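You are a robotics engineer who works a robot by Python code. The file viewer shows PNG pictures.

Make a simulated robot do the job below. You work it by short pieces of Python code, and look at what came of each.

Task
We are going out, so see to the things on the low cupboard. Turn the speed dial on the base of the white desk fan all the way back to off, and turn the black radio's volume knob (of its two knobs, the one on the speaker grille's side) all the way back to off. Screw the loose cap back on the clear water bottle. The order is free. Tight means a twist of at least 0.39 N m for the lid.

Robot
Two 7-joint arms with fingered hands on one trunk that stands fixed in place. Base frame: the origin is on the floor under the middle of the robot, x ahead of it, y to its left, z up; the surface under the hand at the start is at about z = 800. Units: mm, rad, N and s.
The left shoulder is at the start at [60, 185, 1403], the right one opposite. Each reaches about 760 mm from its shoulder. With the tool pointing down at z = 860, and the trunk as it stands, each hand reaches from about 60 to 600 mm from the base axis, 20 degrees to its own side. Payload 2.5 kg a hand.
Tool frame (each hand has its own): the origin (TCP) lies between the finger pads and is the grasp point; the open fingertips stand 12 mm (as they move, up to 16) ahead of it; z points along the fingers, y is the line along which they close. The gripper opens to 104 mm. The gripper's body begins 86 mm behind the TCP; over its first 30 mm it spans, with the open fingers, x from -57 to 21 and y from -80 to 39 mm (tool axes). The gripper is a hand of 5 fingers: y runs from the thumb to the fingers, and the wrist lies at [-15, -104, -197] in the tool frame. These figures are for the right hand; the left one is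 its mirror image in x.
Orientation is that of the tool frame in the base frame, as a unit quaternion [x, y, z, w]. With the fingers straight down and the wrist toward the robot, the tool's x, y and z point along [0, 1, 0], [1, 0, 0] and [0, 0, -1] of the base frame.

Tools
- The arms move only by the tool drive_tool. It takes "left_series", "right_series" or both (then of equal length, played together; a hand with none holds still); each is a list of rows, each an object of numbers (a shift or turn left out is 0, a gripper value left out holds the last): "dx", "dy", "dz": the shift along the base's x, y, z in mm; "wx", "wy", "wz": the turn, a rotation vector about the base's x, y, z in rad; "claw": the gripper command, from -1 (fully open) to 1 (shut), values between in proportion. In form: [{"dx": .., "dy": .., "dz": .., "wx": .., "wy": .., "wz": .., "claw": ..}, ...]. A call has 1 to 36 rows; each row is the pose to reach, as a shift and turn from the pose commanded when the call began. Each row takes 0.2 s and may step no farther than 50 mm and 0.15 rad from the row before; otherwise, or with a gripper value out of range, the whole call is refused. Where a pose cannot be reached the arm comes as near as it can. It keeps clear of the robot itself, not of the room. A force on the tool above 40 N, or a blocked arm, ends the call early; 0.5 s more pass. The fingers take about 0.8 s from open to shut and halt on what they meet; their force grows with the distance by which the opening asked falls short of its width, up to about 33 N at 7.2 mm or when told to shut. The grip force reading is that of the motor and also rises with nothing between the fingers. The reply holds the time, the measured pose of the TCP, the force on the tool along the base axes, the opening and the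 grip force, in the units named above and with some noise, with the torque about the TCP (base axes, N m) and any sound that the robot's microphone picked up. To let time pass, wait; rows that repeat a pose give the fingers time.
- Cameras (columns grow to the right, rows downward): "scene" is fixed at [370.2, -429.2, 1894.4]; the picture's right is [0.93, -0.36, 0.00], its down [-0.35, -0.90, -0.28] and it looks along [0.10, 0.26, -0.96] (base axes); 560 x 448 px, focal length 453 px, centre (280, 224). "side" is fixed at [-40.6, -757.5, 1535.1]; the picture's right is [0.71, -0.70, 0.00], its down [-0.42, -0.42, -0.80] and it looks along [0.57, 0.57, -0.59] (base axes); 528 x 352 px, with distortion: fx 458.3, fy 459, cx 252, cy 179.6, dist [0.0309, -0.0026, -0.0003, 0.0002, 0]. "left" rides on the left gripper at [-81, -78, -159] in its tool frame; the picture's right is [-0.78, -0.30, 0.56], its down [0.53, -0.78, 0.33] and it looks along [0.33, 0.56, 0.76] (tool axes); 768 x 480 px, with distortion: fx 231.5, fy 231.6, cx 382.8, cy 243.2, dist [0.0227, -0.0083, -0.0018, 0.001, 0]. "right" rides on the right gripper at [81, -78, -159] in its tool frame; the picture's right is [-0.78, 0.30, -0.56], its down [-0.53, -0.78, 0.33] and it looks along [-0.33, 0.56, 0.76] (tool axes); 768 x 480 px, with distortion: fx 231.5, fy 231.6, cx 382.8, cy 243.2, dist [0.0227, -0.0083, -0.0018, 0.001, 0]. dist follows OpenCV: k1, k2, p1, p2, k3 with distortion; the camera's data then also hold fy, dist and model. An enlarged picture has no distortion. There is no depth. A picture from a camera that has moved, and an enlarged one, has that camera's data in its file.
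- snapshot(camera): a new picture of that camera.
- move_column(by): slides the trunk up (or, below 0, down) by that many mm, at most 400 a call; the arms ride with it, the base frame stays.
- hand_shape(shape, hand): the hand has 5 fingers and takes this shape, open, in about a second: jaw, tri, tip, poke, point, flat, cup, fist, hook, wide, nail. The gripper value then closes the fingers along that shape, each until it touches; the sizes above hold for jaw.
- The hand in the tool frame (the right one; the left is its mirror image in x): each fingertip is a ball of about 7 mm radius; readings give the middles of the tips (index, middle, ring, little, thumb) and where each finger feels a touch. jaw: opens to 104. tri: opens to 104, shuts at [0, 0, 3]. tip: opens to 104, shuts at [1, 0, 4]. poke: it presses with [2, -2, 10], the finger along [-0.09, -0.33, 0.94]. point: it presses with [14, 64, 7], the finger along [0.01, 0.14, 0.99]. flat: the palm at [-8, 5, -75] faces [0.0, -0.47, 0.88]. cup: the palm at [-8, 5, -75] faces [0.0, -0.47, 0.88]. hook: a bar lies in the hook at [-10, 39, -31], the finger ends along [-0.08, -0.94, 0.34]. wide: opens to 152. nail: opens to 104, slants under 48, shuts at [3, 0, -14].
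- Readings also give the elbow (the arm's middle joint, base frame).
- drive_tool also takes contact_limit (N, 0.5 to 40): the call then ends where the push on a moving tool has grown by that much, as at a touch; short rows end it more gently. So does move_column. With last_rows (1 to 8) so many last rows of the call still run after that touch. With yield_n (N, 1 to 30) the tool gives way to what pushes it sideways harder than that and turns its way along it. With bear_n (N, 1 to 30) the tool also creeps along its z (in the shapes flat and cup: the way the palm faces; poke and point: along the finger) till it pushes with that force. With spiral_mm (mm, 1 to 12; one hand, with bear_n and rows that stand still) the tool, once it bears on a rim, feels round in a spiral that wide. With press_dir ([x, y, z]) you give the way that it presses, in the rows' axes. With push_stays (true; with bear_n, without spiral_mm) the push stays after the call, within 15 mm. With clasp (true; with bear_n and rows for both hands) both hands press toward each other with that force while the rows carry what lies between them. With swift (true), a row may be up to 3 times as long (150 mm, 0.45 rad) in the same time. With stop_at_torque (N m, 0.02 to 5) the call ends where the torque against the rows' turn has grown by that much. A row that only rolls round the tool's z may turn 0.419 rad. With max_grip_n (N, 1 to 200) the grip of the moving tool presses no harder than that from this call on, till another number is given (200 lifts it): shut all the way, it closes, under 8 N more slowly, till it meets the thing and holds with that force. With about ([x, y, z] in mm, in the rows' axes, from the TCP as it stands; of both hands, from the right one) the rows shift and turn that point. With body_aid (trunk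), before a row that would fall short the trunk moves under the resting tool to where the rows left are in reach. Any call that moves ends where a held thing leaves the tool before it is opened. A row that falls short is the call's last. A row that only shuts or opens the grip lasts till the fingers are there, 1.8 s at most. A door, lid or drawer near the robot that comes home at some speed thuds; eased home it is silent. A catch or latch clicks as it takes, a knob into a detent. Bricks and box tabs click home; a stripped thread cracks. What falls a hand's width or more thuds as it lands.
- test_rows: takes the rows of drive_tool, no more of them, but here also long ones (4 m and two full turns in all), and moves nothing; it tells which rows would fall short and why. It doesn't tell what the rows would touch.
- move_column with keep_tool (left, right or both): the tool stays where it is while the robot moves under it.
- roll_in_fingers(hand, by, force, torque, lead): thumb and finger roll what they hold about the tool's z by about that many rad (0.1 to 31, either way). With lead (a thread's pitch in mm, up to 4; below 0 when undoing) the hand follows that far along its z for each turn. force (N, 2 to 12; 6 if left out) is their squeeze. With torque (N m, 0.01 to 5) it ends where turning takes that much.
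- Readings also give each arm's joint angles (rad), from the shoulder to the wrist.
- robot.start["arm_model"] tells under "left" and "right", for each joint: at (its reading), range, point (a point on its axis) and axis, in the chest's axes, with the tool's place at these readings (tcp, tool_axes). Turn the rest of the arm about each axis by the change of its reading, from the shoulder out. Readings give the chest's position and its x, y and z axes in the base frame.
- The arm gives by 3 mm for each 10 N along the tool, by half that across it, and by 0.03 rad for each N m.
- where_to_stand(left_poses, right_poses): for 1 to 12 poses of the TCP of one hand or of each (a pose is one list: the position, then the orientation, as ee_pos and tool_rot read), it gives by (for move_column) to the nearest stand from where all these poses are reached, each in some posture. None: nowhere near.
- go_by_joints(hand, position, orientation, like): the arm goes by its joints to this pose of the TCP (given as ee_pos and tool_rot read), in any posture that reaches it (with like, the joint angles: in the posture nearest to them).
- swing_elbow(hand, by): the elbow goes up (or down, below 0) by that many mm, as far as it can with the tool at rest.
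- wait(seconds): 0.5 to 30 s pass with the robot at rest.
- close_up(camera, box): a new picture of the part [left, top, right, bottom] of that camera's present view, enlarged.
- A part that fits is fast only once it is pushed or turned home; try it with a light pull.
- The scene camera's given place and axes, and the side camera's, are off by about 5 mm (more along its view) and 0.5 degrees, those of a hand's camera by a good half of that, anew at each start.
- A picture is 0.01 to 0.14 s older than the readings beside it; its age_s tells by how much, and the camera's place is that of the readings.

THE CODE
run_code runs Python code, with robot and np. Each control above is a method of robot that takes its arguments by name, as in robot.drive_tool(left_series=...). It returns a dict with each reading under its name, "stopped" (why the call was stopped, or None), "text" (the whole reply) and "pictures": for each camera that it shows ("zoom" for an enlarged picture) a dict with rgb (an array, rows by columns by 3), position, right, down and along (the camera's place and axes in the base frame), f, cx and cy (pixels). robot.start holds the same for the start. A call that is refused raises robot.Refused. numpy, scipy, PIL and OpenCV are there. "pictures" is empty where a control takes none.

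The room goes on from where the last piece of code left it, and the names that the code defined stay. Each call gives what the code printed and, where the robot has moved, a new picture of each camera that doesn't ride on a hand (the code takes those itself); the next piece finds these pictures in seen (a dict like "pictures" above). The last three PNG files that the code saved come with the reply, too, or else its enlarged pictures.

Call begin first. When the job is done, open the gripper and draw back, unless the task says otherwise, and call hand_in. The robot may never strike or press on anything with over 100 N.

Request:
begin()

```text
The code runs in /workdir/runs/start0.
time_s: 0.0
left_ee_pos: [531.6, -23.8, 1313.5]
left_tool_rot: [0.707, 0.707, 0.0, 0.0]
left_force: [-0.3, -0.2, 0.1]
left_moment: [-0.01, 0.03, 0.02]
left_grip_width: 103.6
left_grasp_force: 0.1
left_shape: jaw
left_fingertips: [[-4.8, 57.4, 2.9], [11.4, 59.2, 4.2], [27.6, 60.1, 0.3], [42.5, 57.1, -19.2], [0.2, -58.6, 1.8]]
left_joint angles: [1.393, 0.054, -0.888, 1.414, 0.613, -1.854, 0.908]
left_elbow: [329.1, 184.0, 1368.3]
right_ee_pos: [382.5, -388.7, 1138.9]
right_tool_rot: [0.707, 0.707, -0.001, 0.0]
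right_force: [-0.7, -0.3, 0.1]
right_moment: [0.02, -0.01, -0.03]
right_grip_width: 103.7
right_grasp_force: 0.0
right_shape: jaw
right_fingertips: [[5.9, 57.7, 3.0], [-10.0, 59.5, 3.9], [-28.7, 58.4, 0.2], [-43.2, 56.7, -18.7], [0.1, -58.3, 2.3]]
right_joint angles: [-0.22, 2.136, -0.522, 2.018, 0.81, -0.131, 1.251]
right_elbow: [104.3, -417.1, 1530.0]
trunk travel left (down, up): [-798.0, 142.0]
chest position: [0.8, 0.5, 1403.9]
chest axes: [[1.0, -0.0002, 0.0], [0.0002, 1.0, 0.0], [0.0, 0.0, 1.0]]
at 0 s; pictures: scene, side
```

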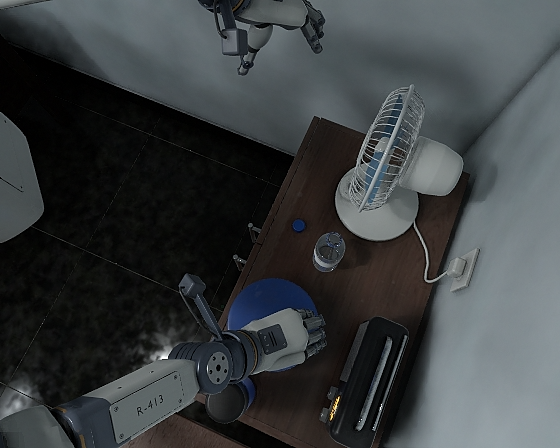

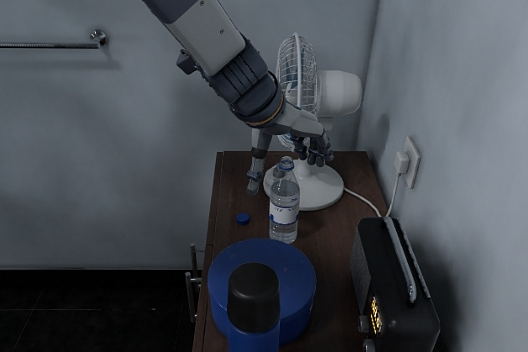

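```python
from PIL import Image
import cv2, json
print(robot.start.keys())
print(json.dumps(robot.start['arm_model'], default=str))
def save(p, name, gain=1.0, scale=1):
    im = p['rgb'].astype(np.float32)
    if gain!=1.0:
        im = 255*(im/255)**(1/gain)
    im = Image.fromarray(np.clip(im,0,255).astype(np.uint8))
    if scale!=1: im = im.resize((int(im.width*scale), int(im.height*scale)), Image.LANCZOS)
    im.save(name)
r = robot.snapshot(camera='left'); pl = r['pictures']['left']; save(pl,'l.png',1.6)
r = robot.snapshot(camera='right'); pr = r['pictures']['right']; save(pr,'r.png',1.6)
print({k:v for k,v in pr.items() if k!='rgb'})
r = robot.close_up(camera='scene', box=[200,80,480,448]); z=r['pictures']['zoom']; save(z,'z.png',1.6)
print({k:v for k,v in z.items() if k!='rgb'}, z['rgb'].shape)
```

```text
dict_keys(['stopped', 'text', 'time_s', 'left_ee_pos', 'left_tool_rot', 'left_force', 'left_moment', 'left_grip_width', 'left_grasp_force', 'left_shape', 'left_fingertips', 'left_joint angles', 'left_elbow', 'right_ee_pos', 'right_tool_rot', 'right_force', 'right_moment', 'right_grip_width', 'right_grasp_force', 'right_shape', 'right_fingertips', 'right_joint angles', 'right_elbow', 'trunk travel left (down, up)', 'chest position', 'chest axes', 'pictures', 'arm_model'])
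{"left": {"at": [1.3926, 0.05393, -0.88767, 1.41424, 0.61279, -1.85441, 0.90809], "range": [[-1.15192, 2.96706], [-0.40143, 2.56563], [-2.56563, 2.56563], [0.03491, 2.51327], [-2.86234, 2.86234], [-2.00713, 2.00713], [-3.00197, 3.00197]], "point": [[60.0, 126.2, 0.0], [60.0, 185.0, 0.0], [139.6, 189.4, -14.3], [328.4, 184.1, -35.5], [372.7, 124.6, 7.2], [426.5, -9.2, 109.5], [459.5, -9.2, 65.6]], "axis": [[0.0, -1.0, 0.0], [0.1772, 0.0, 0.9842], [-0.9827, -0.054, 0.177], [-0.1039, -0.6302, -0.7694], [-0.3044, 0.7566, -0.5787], [-0.6296, -0.6157, -0.4739], [-0.6011, -0.0004, 0.7991]], "slides": [false, false, false, false, false, false, false], "tcp": [530.8, -24.1, -87.8], "tool_axes": [[-0.0007, 1.0, 0.0], [1.0, 0.0007, -0.0008], [-0.0008, 0.0, -1.0]]}, "right": {"at": [-0.21939, 2.13681, -0.52255, 2.0183, 0.80913, -0.1309, 1.25175], "range": [[-1.15192, 2.96706], [-0.40143, 2.56563], [-2.56563, 2.56563], [0.03491, 2.51327], [-2.86234, 2.86234], [-2.00713, 2.00713], [-3.00197, 3.00197]], "point": [[60.0, -126.2, 0.0], [60.0, -185.0, 0.0], [69.4, -253.4, 42.4], [106.6, -418.2, 129.3], [167.6, -425.5, 69.8], [278.8, -403.6, -65.9], [311.9, -403.6, -109.8]], "axis": [[0.0, -1.0, 0.0], [-0.976, 0.0, 0.2175], [0.1167, -0.844, 0.5235], [0.6463, 0.4647, 0.6053], [0.6294, 0.1239, -0.7671], [0.7583, -0.3138, 0.5714], [0.6018, -0.0001, -0.7986]], "slides": [false, false, false, false, false, false, false], "tcp": [383.3, -388.6, -263.1], "tool_axes": [[0.0001, 1.0, 0.0], [1.0, -0.0001, 0.0], [0.0, 0.0, -1.0]]}}
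{'position': array([ 304. , -308.8, 1299.9]), 'right': array([ 0.2965, -0.7769,  0.5554]), 'down': array([-0.7766, -0.5346, -0.3332]), 'along': array([ 0.5558, -0.3325, -0.7619]), 'f': 231.5, 'cx': 382.8, 'cy': 243.2, 'fy': 231.6, 'dist': array([ 0.0227, -0.0083, -0.0018,  0.001 ,  0.    ]), 'model': 'radial', 'age_s': 0.015}
{'position': array([ 370.2, -429.2, 1894.4]), 'right': array([ 0.9323, -0.3616,  0.    ]), 'down': array([-0.3473, -0.8955, -0.2784]), 'along': array([ 0.1007,  0.2595, -0.9605]), 'f': 551.5, 'cx': 219.1, 'cy': 175.3, 'age_s': 0.076} (448, 560, 3)
at 3 s; pictures: l.png, r.png, z.png
```

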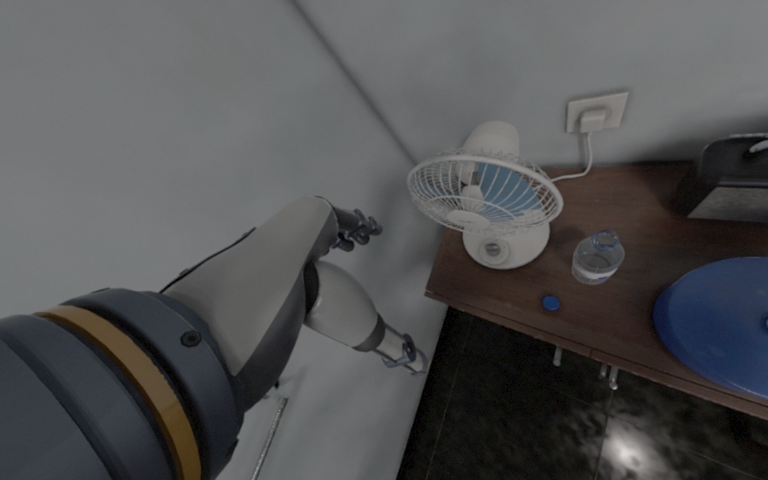

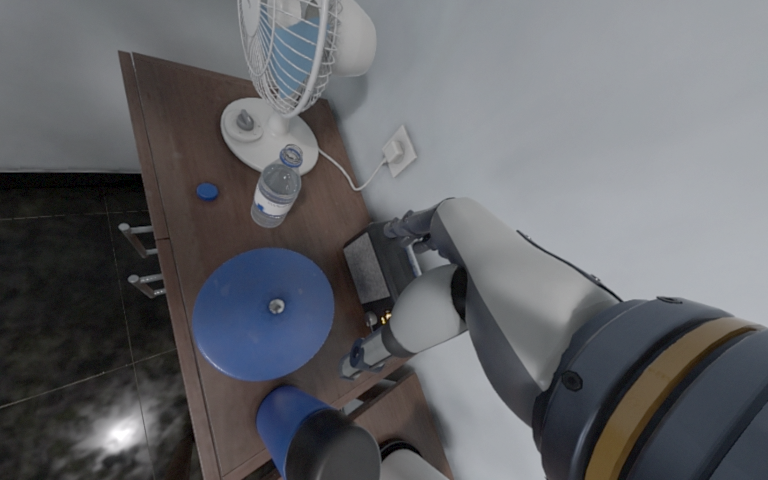

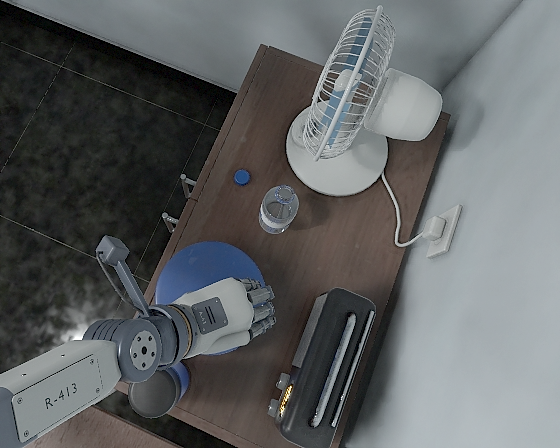

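```python
from scipy.spatial.transform import Rotation as Rot
np.set_printoptions(precision=3, suppress=True, linewidth=150)
def ray(p,u,v):
    K=np.array([[p['f'],0,p['cx']],[0,p.get('fy',p['f']),p['cy']],[0,0,1.]])
    d=np.array(p.get('dist',np.zeros(5)),float)
    xy=cv2.undistortPoints(np.array([[[u,v]]],float),K,d)[0,0]
    w=xy[0]*np.array(p['right'])+xy[1]*np.array(p['down'])+np.array(p['along'])
    return np.array(p['position'],float), w/np.linalg.norm(w)
def onz(p,u,v,z):
    o,w=ray(p,u,v); return o+w*(z-o[2])/w[2]
def tri(*obs):
    A=np.zeros((3,3));b=np.zeros(3);rs=[]
    for p,u,v in obs:
        o,w=ray(p,u,v);M=np.eye(3)-np.outer(w,w);A+=M;b+=M@o;rs.append((o,M))
    X=np.linalg.solve(A,b)
    return X,[round(float(np.linalg.norm(M@(X-o))),1) for o,M in rs]
def proj(p,X):
    X=np.atleast_2d(np.array(X,float))-p['position']
    c=np.stack([X@p['right'],X@p['down'],X@p['along']],1)
    K=np.array([[p['f'],0,p['cx']],[0,p.get('fy',p['f']),p['cy']],[0,0,1.]])
    d=np.array(p.get('dist',np.zeros(5)),float)
    return cv2.projectPoints(c.reshape(-1,1,3),np.zeros(3),np.zeros(3),K,d)[0].reshape(-1,2)
def zoom(cam,box,name,gain=1.5,scale=1):
    z=robot.close_up(camera=cam,box=[int(b) for b in box])['pictures']['zoom']; save(z,name,gain,scale); return z
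def snap(cam,name,gain=1.5,scale=1):
    z=robot.snapshot(camera=cam)['pictures'][cam]; save(z,name,gain,scale); return z
ps=robot.start['pictures']['scene']; pd=robot.start['pictures']['side']
print('cap',tri((ps,298.5,225.5),(pd,243,218),(pl,551,302),(pr,207,190)))
print('bottle top',tri((pd,286.5,160),(pl,606,238),(pr,291,154)))
print('dial',tri((pl,493,249),(pr,245,119)))
print('pot knob',tri((pl,770,323),(pr,277,306)))
z1=zoom('left',[440,200,560,275],'z1.png')
z2=zoom('right',[195,80,315,155],'z2.png')
z3=zoom('side',[320,210,470,352],'z3.png',1.8,1.5)
```

```text
cap (array([ 528.373, -150.877,  809.315]), [5.9, 1.8, 3.5, 7.4])
bottle top (array([ 556.753, -251.764, 1009.994]), [1.0, 3.4, 4.3])
dial (array([ 686.173, -114.702,  862.143]), [2.6, 2.6])
pot knob (array([ 383.077, -355.451,  890.058]), [1.3, 1.3])
at 6 s; pictures: z1.png, z2.png, z3.png
```

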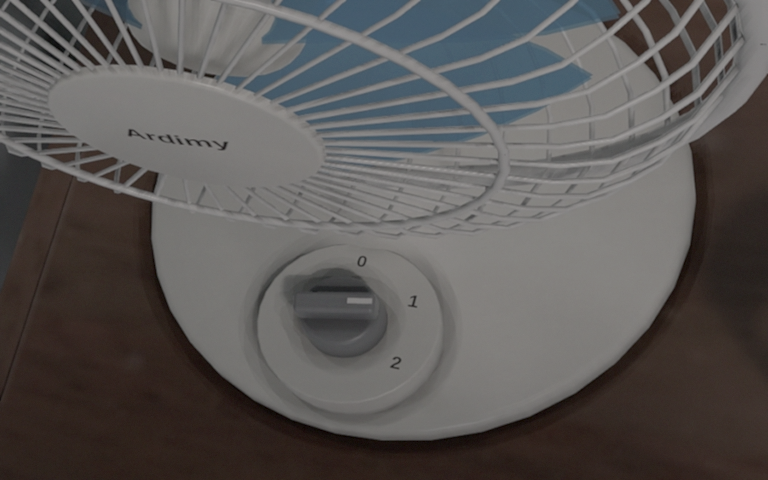

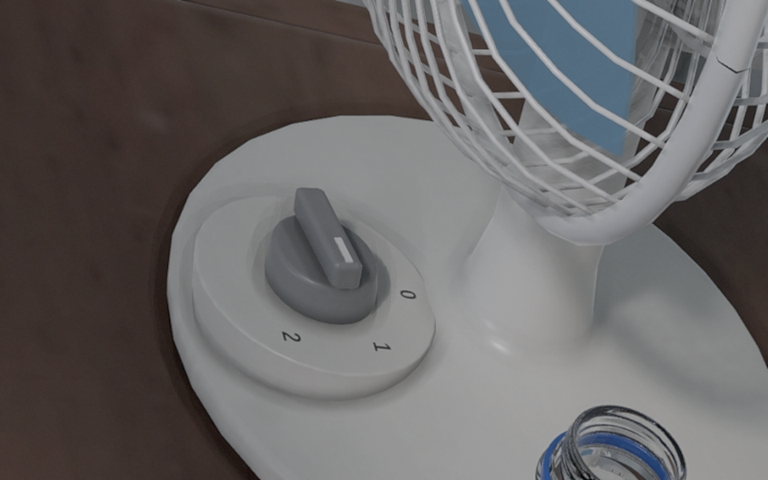

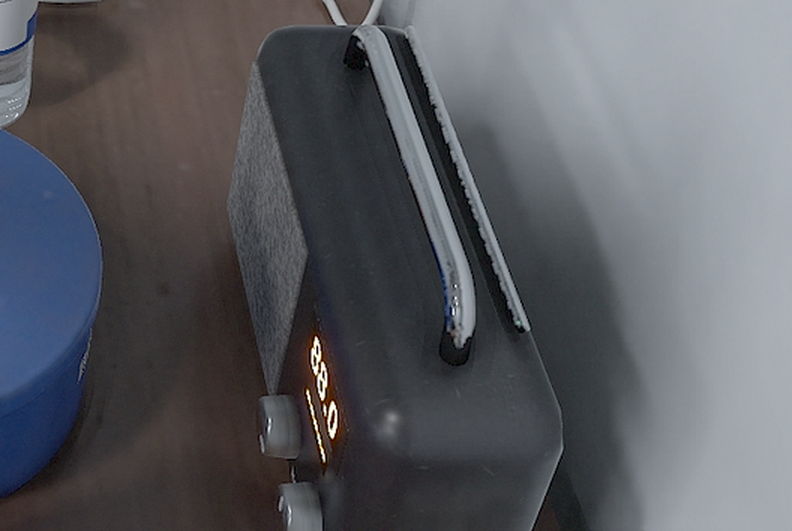

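```python
print('corner FL',tri((ps,315.5,116),(pd,217.5,152),(pl,425,293),(pr,118,50)))
print('corner BL',tri((ps,470,173),(pd,366,151)))
for n,(u,v) in dict(FL=(315.5,116),BL=(470,173),front=(232,305),back=(390,430)).items(): print(n,onz(ps,u,v,800))
print('right FR',onz(pr,205,478,800), onz(pr,405,365,800))
# dial
print('bar end white',tri((z1,374,299),(z2,347,265)))
print('bar end other',tri((z1,297,301),(z2,309,191)))
print('0',tri((z1,362,261),(z2,407,294)))
print('1',tri((z1,413,301),(z2,382,347)))
print('2',tri((z1,396,363),(z2,290,337)))
zs=zoom('scene',[300,310,430,448],'z1.png',1.8,2)
z4=zoom('right',[320,210,440,380],'z2.png',1.8,1.5)
z5=zoom('scene',[280,200,360,280],'z3.png',1.5,1.5)
```

```text
corner FL (array([685.627, 118.913, 803.337]), [5.2, 4.3, 8.6, 8.3])
corner BL (array([ 995.166, -184.264,  801.219]), [0.7, 0.7])
FL [684.228 115.058 800.   ]
BL [ 995.435 -183.439  800.   ]
front [ 305.002 -280.042  800.   ]
back [ 540.489 -666.312  800.   ]
right FR [ 155.424 -400.403  800.   ] [ 404.058 -697.292  800.   ]
bar end white (array([ 681.484, -126.618,  869.911]), [3.4, 3.4])
bar end other (array([ 697.437, -103.31 ,  868.93 ]), [2.7, 2.7])
0 (array([ 708.542, -133.008,  844.282]), [2.6, 2.6])
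1 (array([ 683.569, -139.68 ,  843.414]), [2.5, 2.5])
2 (array([ 664.475, -120.788,  843.612]), [2.7, 2.7])
at 9 s; pictures: z1.png, z2.png, z3.png
```

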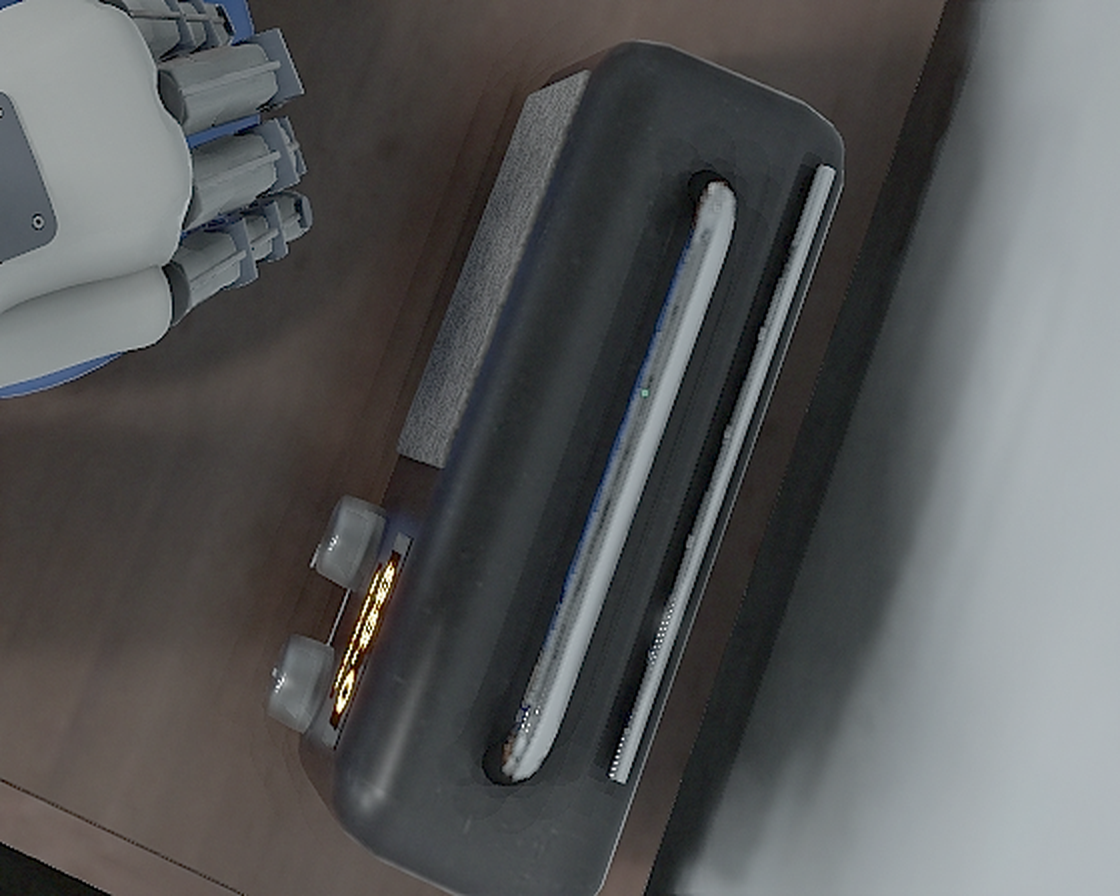

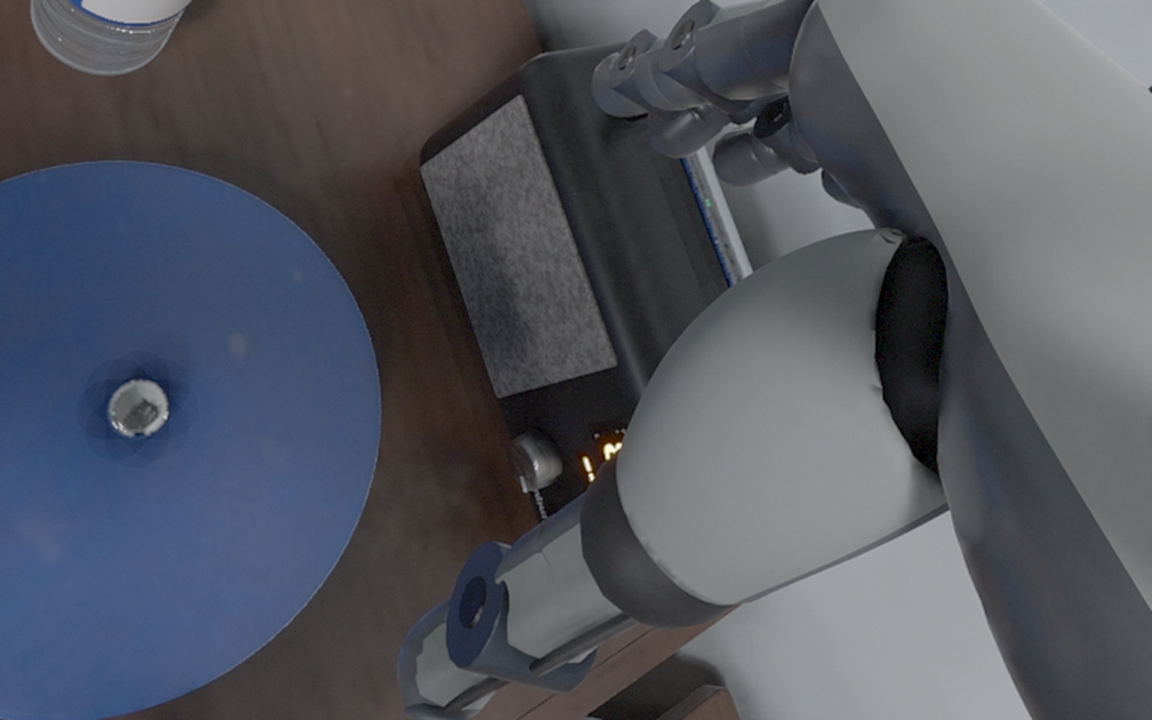

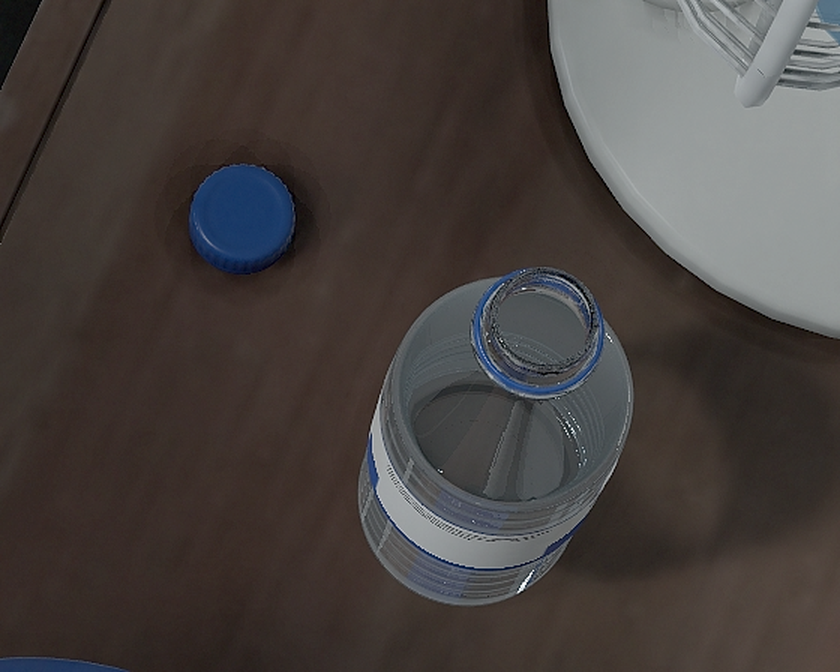

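```python
print('knob1',tri((zs,349/2,542/2),(z3,281/1.5,428/1.5),(z4,536/1.5,461/1.5)))
print('knob2',tri((zs,302/2,682/2),(z3,300/1.5,512/1.5)))
print('grille TL',tri((zs,588/2,71/2),(z3,256/1.5,64/1.5),(z4,522/1.5,96/1.5)))
print('grille BL',tri((zs,527/2,97/2),(z3,227/1.5,205/1.5),(z4,422/1.5,168/1.5)))
print('grille TR',tri((zs,441/2,467/2),(z3,307/1.5,253/1.5),(z4,617/1.5,365/1.5)))
print('grille BR',tri((zs,398/2,453/2),(z3,270/1.5,395/1.5),(z4,498/1.5,397/1.5)))
print('handle a',tri((zs,718/2,190/2),(z3,365/1.5,32/1.5)))
print('handle b',tri((zs,518/2,770/2),(z3,460/1.5,335/1.5)))
print('flask top',tri((ps,224,405),(pd,253,280),(pr,340,462)))
for uv in [(193,320),(334,305),(265,248),(255,381)]:
    print('pot',onz(pr,*uv,890),onz(pr,*uv,920))
for uv in [(207,278),(316,278),(262,239)]:
    print('pot s',onz(pd,*uv,890),onz(pd,*uv,920))
for uv in [(228,320),(275,279),(318,312)]:
    print('pot sc',onz(ps,*uv,890),onz(ps,*uv,920))
z6=zoom('side',[190,130,360,352],'z1.png',1.8,2)
```

```text
knob1 (array([ 447.471, -541.92 ,  853.265]), [2.1, 1.2, 1.8])
knob2 (array([ 414.594, -575.68 ,  859.404]), [2.0, 2.0])
grille TL (array([ 569.337, -430.319,  933.346]), [2.4, 0.5, 2.4])
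grille BL (array([ 567.028, -429.695,  828.7  ]), [3.7, 0.7, 3.1])
grille TR (array([ 476.446, -522.73 ,  935.328]), [2.5, 1.2, 1.8])
grille BR (array([ 475.606, -521.428,  830.823]), [4.8, 2.3, 3.4])
handle a (array([ 581.01 , -478.477,  977.797]), [0.2, 0.2])
handle b (array([ 459.092, -604.569,  966.673]), [2.2, 2.2])
flask top (array([ 253.772, -462.26 , 1052.843]), [9.8, 4.5, 7.5])
pot [ 322.191 -270.818  890.   ] [ 320.859 -273.598  920.   ]
pot [ 425.209 -440.703  890.   ] [ 416.338 -431.049  920.   ]
pot [ 455.821 -289.254  890.   ] [ 444.71  -290.684  920.   ]
pot [ 282.568 -381.047  890.   ] [ 284.136 -375.759  920.   ]
pot s [ 301.488 -293.552  890.   ] [ 285.579 -315.128  920.   ]
pot s [ 443.829 -433.968  890.   ] [ 421.301 -449.014  920.   ]
pot s [ 446.404 -292.992  890.   ] [ 423.756 -314.594  920.   ]
pot sc [ 291.465 -319.614  890.   ] [ 293.816 -322.887  920.   ]
pot sc [ 418.933 -272.862  890.   ] [ 417.477 -277.532  920.   ]
pot sc [ 480.521 -374.547  890.   ] [ 477.226 -376.18   920.   ]
at 11 s; pictures: z1.png
```

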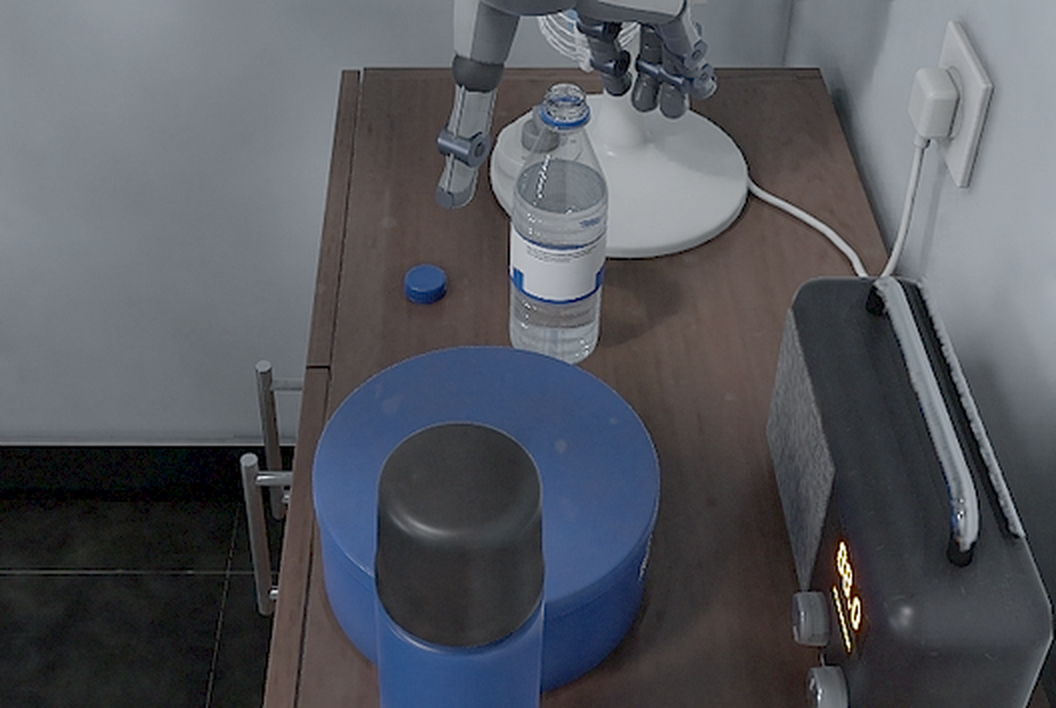

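```python
f1=zoom('left',[390,110,630,290],'z1.png',1.5,1.3)
f2=zoom('scene',[320,70,480,280],'z2.png',1.5,2)
f3=zoom('right',[190,0,430,190],'z3.png',1.3,1.3)
```

```text
at 14 s; pictures: z1.png, z2.png, z3.png
```

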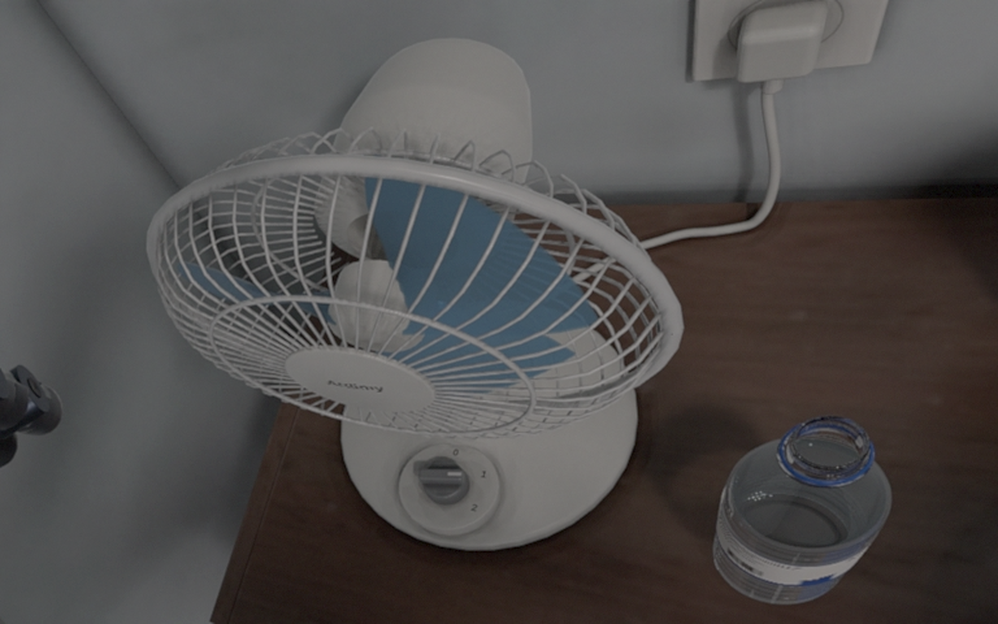

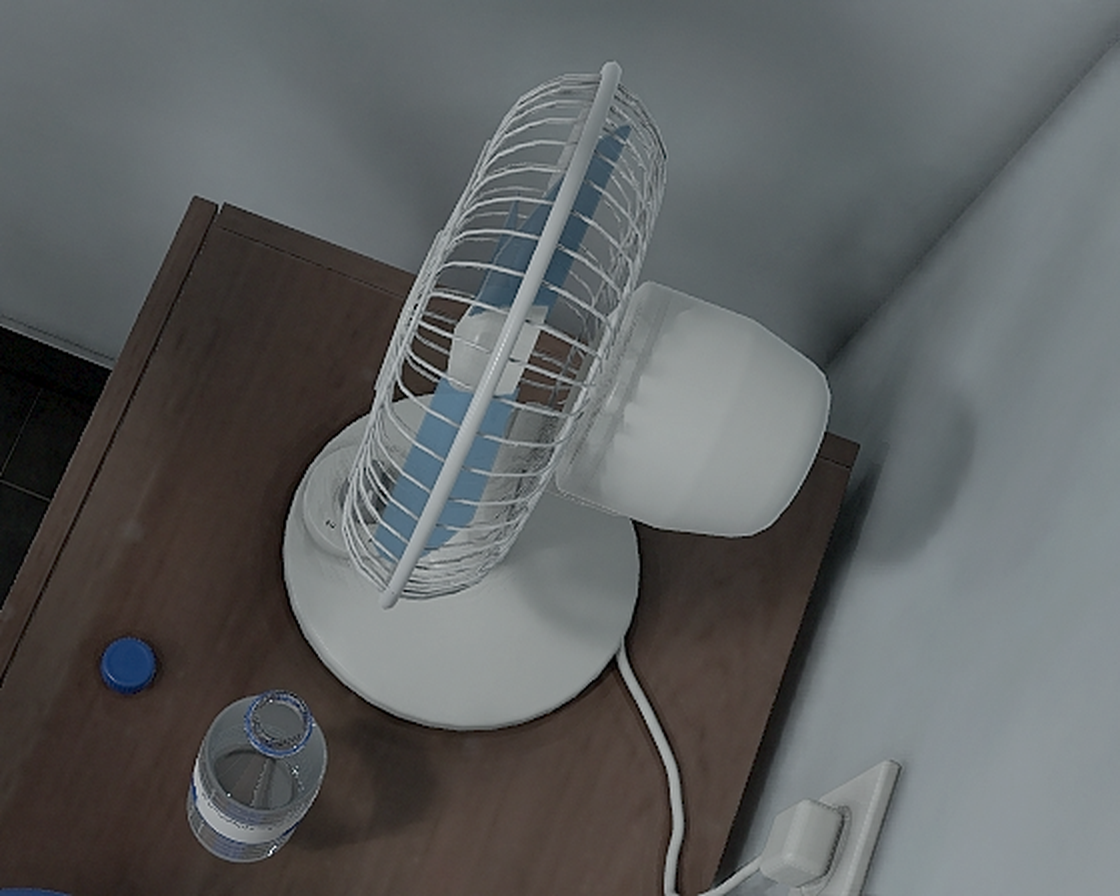

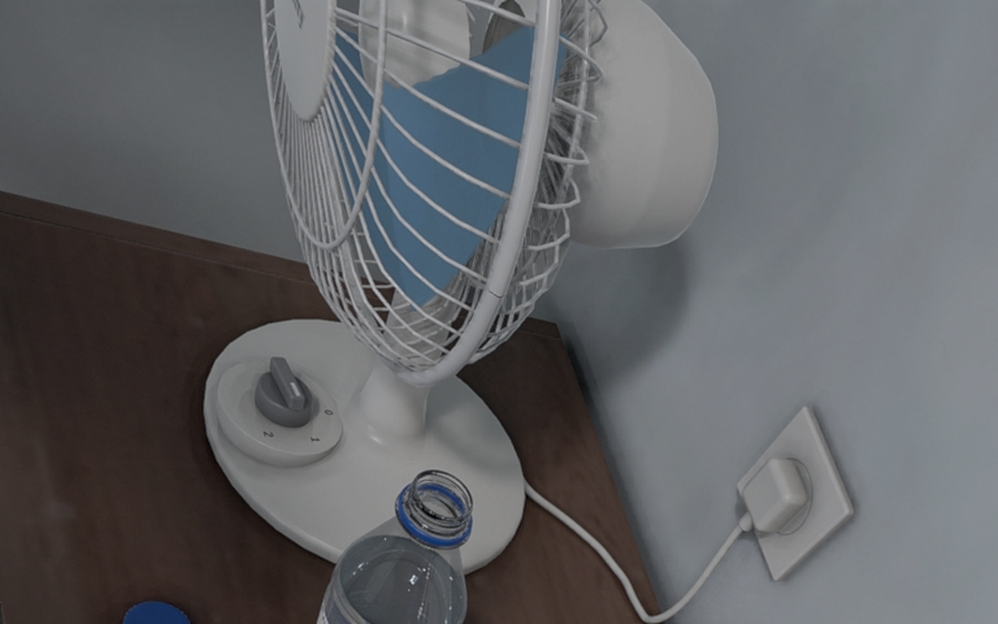

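```python
from scipy.optimize import least_squares
obs=[(f1,u/1.3,v/1.3) for u,v in [(152,240),(190,195),(300,166),(400,168),(500,191),(600,233),(660,282),(676,325),(650,368)]]
obs+=[(f2,u/2,v/2) for u,v in [(611,72),(570,195),(500,357),(440,500),(390,602)]]
obs+=[(f3,u/1.3,v/1.3) for u,v in [(549,5),(537,120),(512,240),(478,325),(430,376)]]
def circ(x,n=720):
    c=x[:3];yaw,pit,r=x[3:]
    nrm=np.array([np.cos(yaw)*np.cos(pit),np.sin(yaw)*np.cos(pit),np.sin(pit)])
    e1=np.cross([0,0,1],nrm);e1/=np.linalg.norm(e1);e2=np.cross(nrm,e1)
    t=np.linspace(0,2*np.pi,n)[:,None]
    return c+r*(np.cos(t)*e1+np.sin(t)*e2)
def res(x):
    P=circ(x,3000);out=[]
    for p,u,v in obs:
        o,w=ray(p,u,v);D=P-o;out.append(np.min(np.linalg.norm(D-np.outer(D@w,w),axis=1)))
    return out
s=least_squares(res,[720,-170,1080,2.4,0,130],x_scale=[10,10,10,.1,.1,10],diff_step=1e-3)
print(s.x,np.array(s.fun)); cage=s.x
print('hub',tri((f1,358/1.3,385/1.3),(f3,298/1.3,10/1.3)))
print('mouth',tri((f1,830/1.3,446/1.3),(f2,279/2,716/2),(f3,441/1.3,493/1.3),(z6,566/2,94/2)))
print('cap top',tri((f2,128/2,661/2),(z6,425/2,278/2),(z5,243/1.5,212/1.5)))
for uv in [(283,560),(460,730),(638,580)]: print(onz(f2,uv[0]/2,uv[1]/2,808))
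def ad(X): X=np.array(X); return np.array([(X[0]+X[1])*.7071,(X[0]-X[1])*.7071,X[2]])
print(ad(cage[:3]))
```

```text
[ 709.098 -138.788 1076.74     2.321   -0.055  130.562] [0.229 2.27  1.006 2.505 1.957 1.267 0.247 2.216 1.19  0.845 0.316 0.312 1.966 4.859 0.552 0.937 2.117 4.268 0.512]
hub (array([ 679.436, -102.941, 1065.856]), [2.6, 2.6])
mouth (array([ 555.725, -253.455, 1013.363]), [1.1, 4.4, 5.0, 1.2])
cap top (array([ 525.119, -156.449,  815.608]), [0.7, 2.1, 1.4])
[ 635.891 -130.232  808.   ]
[ 690.536 -262.944  808.   ]
[ 826.917 -217.741  808.   ]
[ 403.266  599.54  1076.74 ]
at 14 s; pictures: none, as the robot has not moved
```

```python
S={}
def upd(r):
    S.update({k:v for k,v in r.items() if k not in('pictures',)}); return r
upd(robot.start)
def pose(h): return np.array(S[h+'_ee_pos'],float), Rot.from_quat(S[h+'_tool_rot'])
def brief(h):
    p,R=pose(h)
    print(h,'t',S['time_s'],'pos',p,'rot',np.array(S[h+'_tool_rot']),'F',S[h+'_force'],'M',S[h+'_moment'],'w',S[h+'_grip_width'],'g',S[h+'_grasp_force'],'stopped',S['stopped'])
r=upd(robot.hand_shape(shape='tip',hand='right')); print(r['text'])
def claw(w): return float(np.clip(1-2*w/104,-1,1))
r=upd(robot.drive_tool(right_series=[dict(claw=claw(48))]*3)); print(r['text'])
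a=zoom('side',[200,60,370,210],'z1.png',1.8,1.6)
b=zoom('scene',[170,270,340,400],'z2.png',1.8,1.6)
c=snap('right','z3.png')
```

```text
time_s: 17.4
left_ee_pos: [531.5, -23.7, 1313.5]
left_tool_rot: [0.707, 0.707, 0.0, 0.0]
left_force: [-0.1, 0.0, -0.3]
left_moment: [0.01, -0.02, 0.0]
left_grip_width: 103.6
left_grasp_force: 0.1
left_shape: jaw
left_fingertips: [[-4.8, 57.4, 2.9], [11.4, 59.2, 4.2], [27.6, 60.1, 0.3], [42.5, 57.1, -19.2], [0.2, -58.6, 1.8]]
left_joint angles: [1.393, 0.054, -0.888, 1.414, 0.613, -1.854, 0.908]
left_elbow: [329.1, 184.0, 1368.3]
right_ee_pos: [382.6, -388.7, 1139.0]
right_tool_rot: [0.707, 0.707, -0.001, 0.0]
right_force: [0.3, 0.8, -0.4]
right_moment: [0.0, 0.0, 0.01]
right_grip_width: 97.7
right_grasp_force: 0.0
right_shape: tip
right_fingertips: [[0.3, 57.8, 2.1], [-9.1, -2.4, -43.0], [-24.7, -6.8, -49.6], [-36.3, -8.9, -55.1], [0.1, -58.3, 2.3]]
right_joint angles: [-0.218, 2.136, -0.524, 2.019, 0.81, -0.131, 1.251]
right_elbow: [104.3, -417.1, 1530.0]
trunk travel left (down, up): [-798.0, 142.0]
chest position: [0.8, 0.5, 1403.9]
chest axes: [[1.0, 0.0, 0.0], [0.0, 1.0, 0.0], [0.0, 0.0, 1.0]]
time_s: 19.1
left_ee_pos: [531.5, -23.7, 1313.5]
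left_tool_rot: [0.707, 0.707, 0.0, 0.0]
left_force: [0.6, 0.2, -0.1]
left_mean force: [-0.21, -0.15, -0.05]
left_moment: [-0.02, 0.01, -0.01]
left_grip_width: 103.6
left_grasp_force: 0.0
left_shape: jaw
left_fingertips: [[-4.8, 57.4, 2.9], [11.4, 59.2, 4.2], [27.6, 60.1, 0.3], [42.5, 57.1, -19.2], [0.2, -58.6, 1.8]]
left_joint angles: [1.393, 0.054, -0.888, 1.414, 0.613, -1.854, 0.908]
left_elbow: [329.1, 184.0, 1368.3]
right_ee_pos: [382.6, -388.7, 1138.9]
right_tool_rot: [0.707, 0.707, -0.001, 0.0]
right_force: [0.3, 0.5, 0.8]
right_mean force: [-0.05, 0.05, 0.07]
right_moment: [0.02, -0.02, 0.01]
right_grip_width: 47.0
right_grasp_force: 0.0
right_shape: tip
right_fingertips: [[-0.9, 31.0, 3.4], [-8.3, -4.4, -47.0], [-25.5, -7.4, -55.0], [-36.2, -7.2, -62.4], [-0.3, -32.8, 3.1]]
right_joint angles: [-0.22, 2.136, -0.522, 2.018, 0.81, -0.131, 1.251]
right_elbow: [104.3, -418.6, 1530.3]
right joints allow a turn about the tool's z of: [3.142, -2.094]
trunk travel left (down, up): [-798.0, 142.0]
chest position: [0.8, 0.5, 1403.9]
chest axes: [[1.0, 0.0, 0.0], [0.0, 1.0, 0.0], [0.0, 0.0, 1.0]]
at 20 s; pictures: scene, side, z1.png, z2.png, z3.png
```

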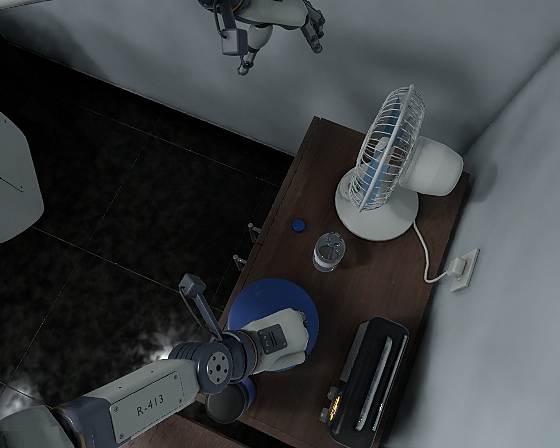

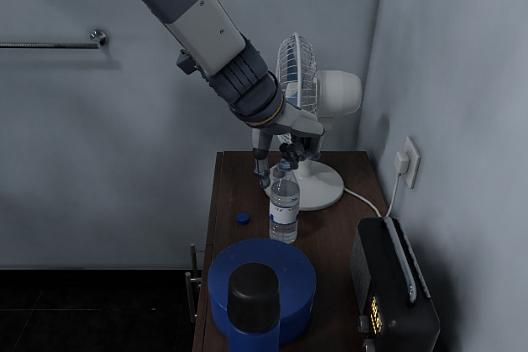

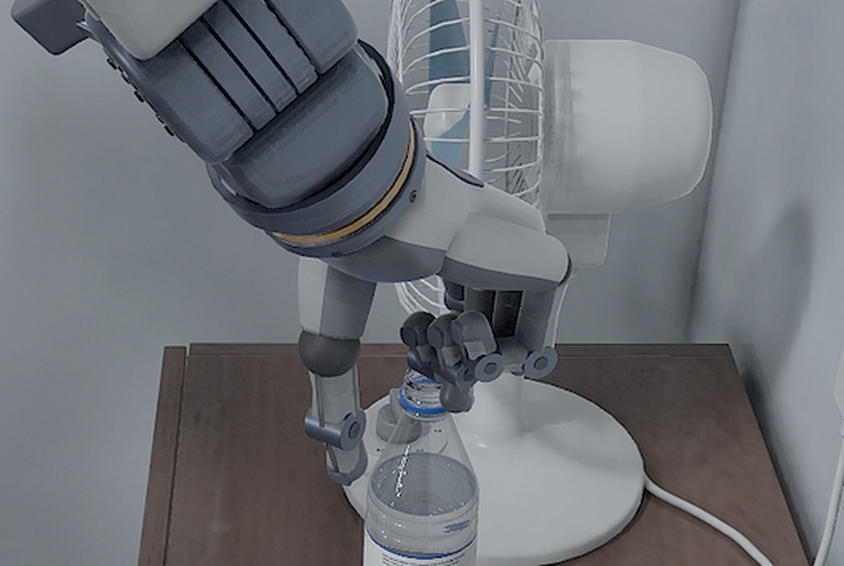

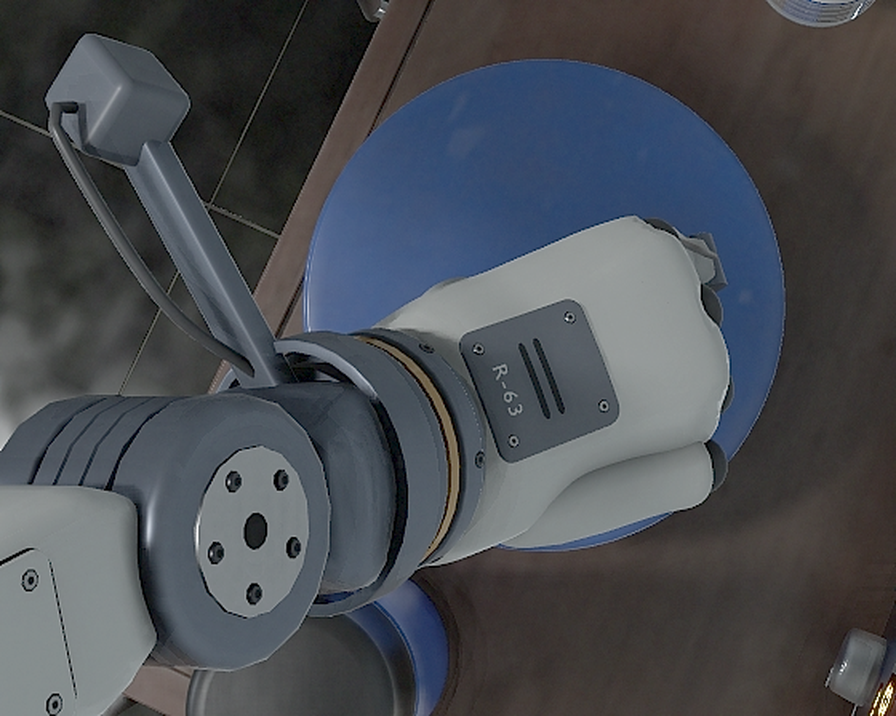

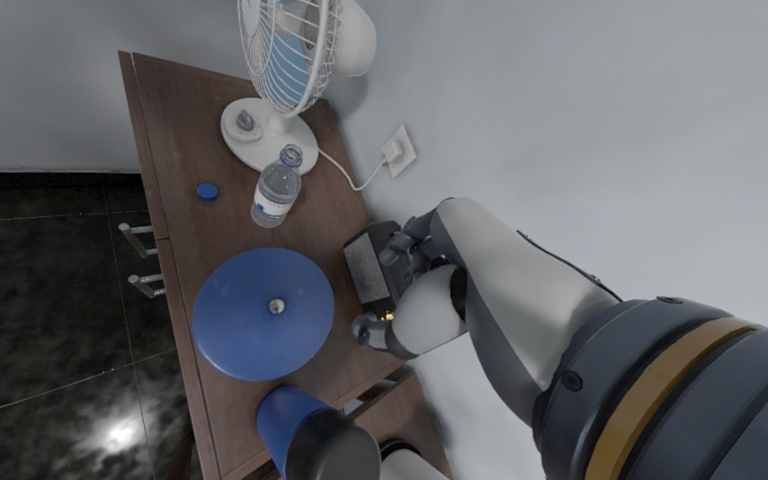

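```python
A=np.array([.7071,.7071,0]);D=np.array([.7071,-.7071,0]);U=np.array([0,0,1.])
def P(a,d,z): return a*A+d*D+z*U
def frame(z,y):
    z=np.array(z,float);z/=np.linalg.norm(z);y=np.array(y,float);y=y-z*(y@z);y/=np.linalg.norm(y)
    return Rot.from_matrix(np.stack([np.cross(y,z),y,z],1))
def hd(deg): return np.array([np.cos(np.radians(deg)),np.sin(np.radians(deg)),0])
def down(deg): return frame(-U,hd(deg))
def pl7(p,R): return [float(v) for v in list(p)+list(R.as_quat())]
def row(dp,w=(0,0,0),c=None):
    r=dict(dx=float(dp[0]),dy=float(dp[1]),dz=float(dp[2]),wx=float(w[0]),wy=float(w[1]),wz=float(w[2]))
    if c is not None: r['claw']=float(c)
    return r
def rows_to(h,p,R=None,step=25,rstep=0.08,c=None,n=None,hold=0):
    p0,R0=pose(h); R=R0 if R is None else R
    dp=np.array(p,float)-p0; w=(R*R0.inv()).as_rotvec()
    if n is None: n=int(max(1,np.ceil(np.linalg.norm(dp)/step),np.ceil(np.linalg.norm(w)/rstep)))
    n=min(n,36-hold)
    rs=[row(dp*i/n,w*i/n,c) for i in range(1,n+1)]
    return rs+[rs[-1]]*hold
def drive(h,rs,**kw):
    r=upd(robot.drive_tool(**{h+'_series':rs},**kw)); return r
def go(h,p,R=None,step=25,rstep=0.08,c=None,hold=0,quiet=False,**kw):
    r=drive(h,rows_to(h,p,R,step,rstep,c,hold=hold),**kw)
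    if not quiet: brief(h); print('   elbow',S[h+'_elbow'],'q',S[h+'_joint angles'],'chest z',S['chest position'][2]); extra(r)
    return r
def extra(r):
    for l in r['text'].split('\n'):
        if not (l.startswith(('left_','right_','time_s','chest','trunk travel'))) or 'touch' in l or 'mean' in l: print('   >',l)
def test(h,p,R=None):
    r=robot.test_rows(**{h+'_series':rows_to(h,p,R)}); print(r['text'])
AM=robot.start['arm_model']
def fk(h,q,chest_z):
    m=AM[h];T=np.eye(4);pts=[];axs=[]
    for i in range(7):
        pt=np.array(m['point'][i]);ax=np.array(m['axis'][i])
        pts.append(T[:3,:3]@pt+T[:3,3]); axs.append(T[:3,:3]@ax)
        Rm=Rot.from_rotvec(ax*(q[i]-m['at'][i])).as_matrix();Ti=np.eye(4);Ti[:3,:3]=Rm;Ti[:3,3]=pt-Rm@pt;T=T@Ti
    off=np.array([0.5,0.3,chest_z])
    return T[:3,:3]@np.array(m['tcp'])+T[:3,3]+off, Rot.from_matrix(T[:3,:3]@np.array(m['tool_axes']).T), np.array(pts)+off, np.array(axs)
print(fk('right',S['right_joint angles'],1403)[0])
def iks(h,p,R,cz,n=40,seed=0):
    rng=np.random.default_rng(seed);lo,hi=np.array(AM[h]['range']).T;out=[]
    for k in range(n):
        q0=lo+(hi-lo)*rng.uniform(.05,.95,7)
        def f(q):
            a,b,_,_=fk(h,q,cz);return np.r_[(a-p)/200,(b*R.inv()).as_rotvec()]
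        s=least_squares(f,q0,bounds=(lo+.03,hi-.03),max_nfev=60)
        if s.cost<1e-6: out.append(s.x)
    return out
Rl=frame(hd(-72),hd(18))
print(Rl.as_matrix())
for nm,kw in dict(cap=dict(right_poses=[pl7([525,-156,812],down(0))]),
   top=dict(right_poses=[pl7([556,-253,1015],down(0)),pl7([556,-253,1015],down(-45))]),
   hold=dict(left_poses=[pl7([556,-253,900],Rl)]),
   hold2=dict(left_poses=[pl7([556,-253,900],frame(hd(-50),hd(40)))]),
   hold3=dict(left_poses=[pl7([556,-253,900],frame(hd(-90),hd(0)))]),
   ).items():
    r=robot.where_to_stand(**kw); print(nm,r['text'])
a=zoom('right',[240,340,500,480],'z1.png',1.6,1.3)
b=zoom('scene',[100,330,300,448],'z2.png',1.8,1.6)
```

```text
[ 383.819 -388.174 1139.698]
[[ 0.     0.951  0.309]
 [-0.     0.309 -0.951]
 [-1.     0.     0.   ]]
cap by: -200.0
top by: -100.0
hold by: -500.0
hold2 by: -500.0
hold3 by: -500.0
at 22 s; pictures: scene, side, z1.png, z2.png
```

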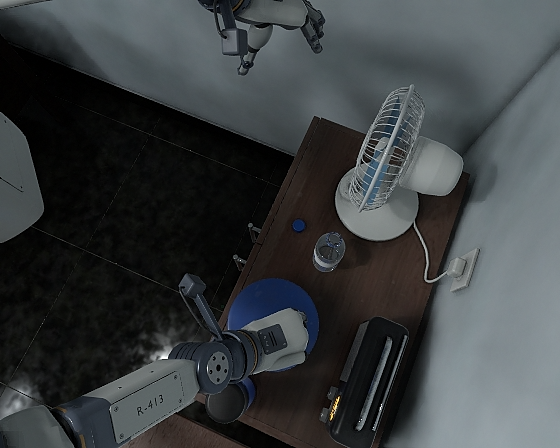

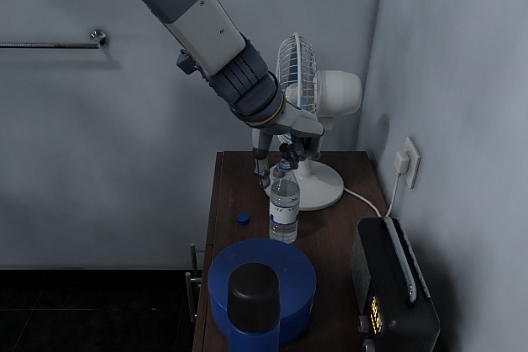

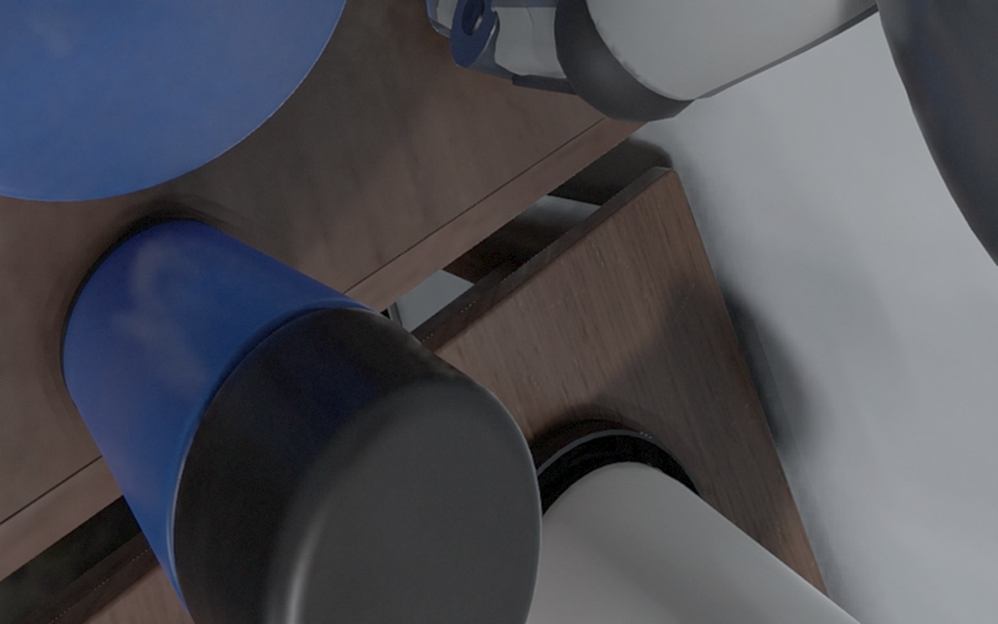

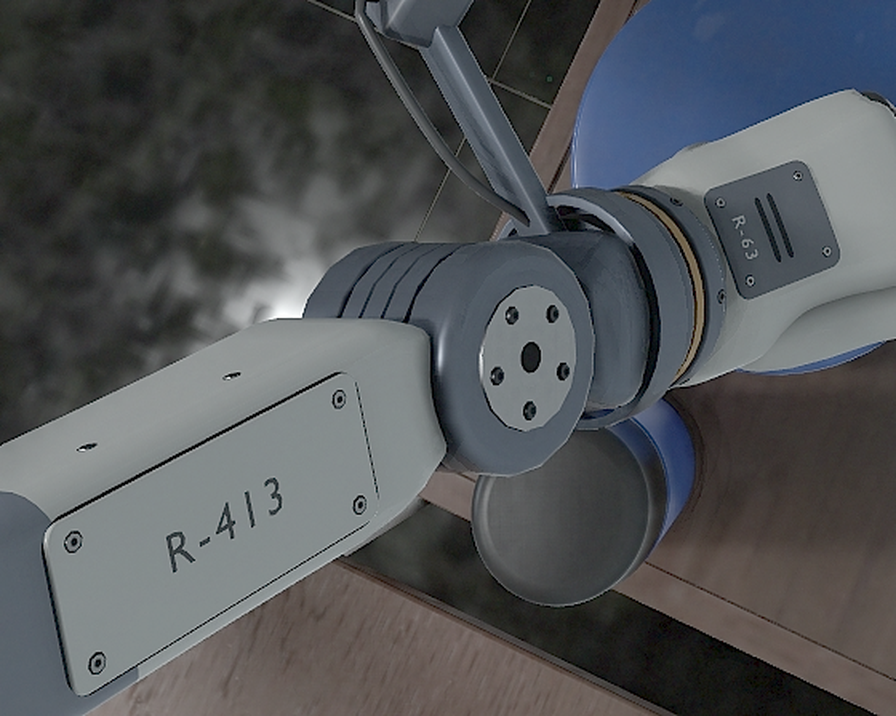

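```python
def ik1(h,p,R,cz,q0):
    lo,hi=np.array(AM[h]['range']).T
    def f(q):
        a,b,_,_=fk(h,q,cz);return np.r_[(a-p)/200,(b*R.inv()).as_rotvec()]
    s=least_squares(f,np.clip(q0,lo+.04,hi-.04),bounds=(lo+.03,hi-.03),max_nfev=60)
    return s.x,s.cost
import time
t0=time.time()
def tilted(head,tilt):
    z=hd(head)*np.cos(np.radians(tilt))-U*np.sin(np.radians(tilt))
    return frame(z,hd(head+90))
for head in (-50,-70,-90):
  for tilt in (0,20,35):
    R=tilted(head,tilt)
    r=robot.where_to_stand(left_poses=[pl7([556,-253,900],R)])
    r2=robot.where_to_stand(left_poses=[pl7([530,-220,900],R)])
    print(head,tilt,r['text'],r2['text'])
for cz in (1200,1100,1000):
    sols=iks('left',np.array([556,-253,900]),tilted(-70,0),cz,n=8)
    print(cz,len(sols))
    for q in sols: print('   ',q,fk('left',q,cz)[2][3])
print(time.time()-t0)
```

```text
-50 0 by: -500.0 by: -700.0
-50 20 by: -500.0 by: -500.0
-50 35 by: -400.0 by: -400.0
-70 0 by: -500.0 by: -500.0
-70 20 by: -400.0 by: -400.0
-70 35 by: -400.0 by: -400.0
-90 0 by: -500.0 by: -500.0
-90 20 by: -400.0 by: -400.0
-90 35 by: -400.0 by: -400.0
1200 0
1100 1
    [ 0.956 -0.162 -1.504  0.964 -0.893 -0.623 -2.785] [276.319 122.169 949.217]
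1000 2
    [ 1.284 -0.08  -1.635  1.251 -0.387 -0.788 -2.963] [316.733 143.872 923.015]
    [ 1.452 -0.11  -1.862  1.251 -0.304 -0.848 -2.736] [324.188 136.62  962.623]
7.918061256408691
at 25 s; pictures: scene, side
```

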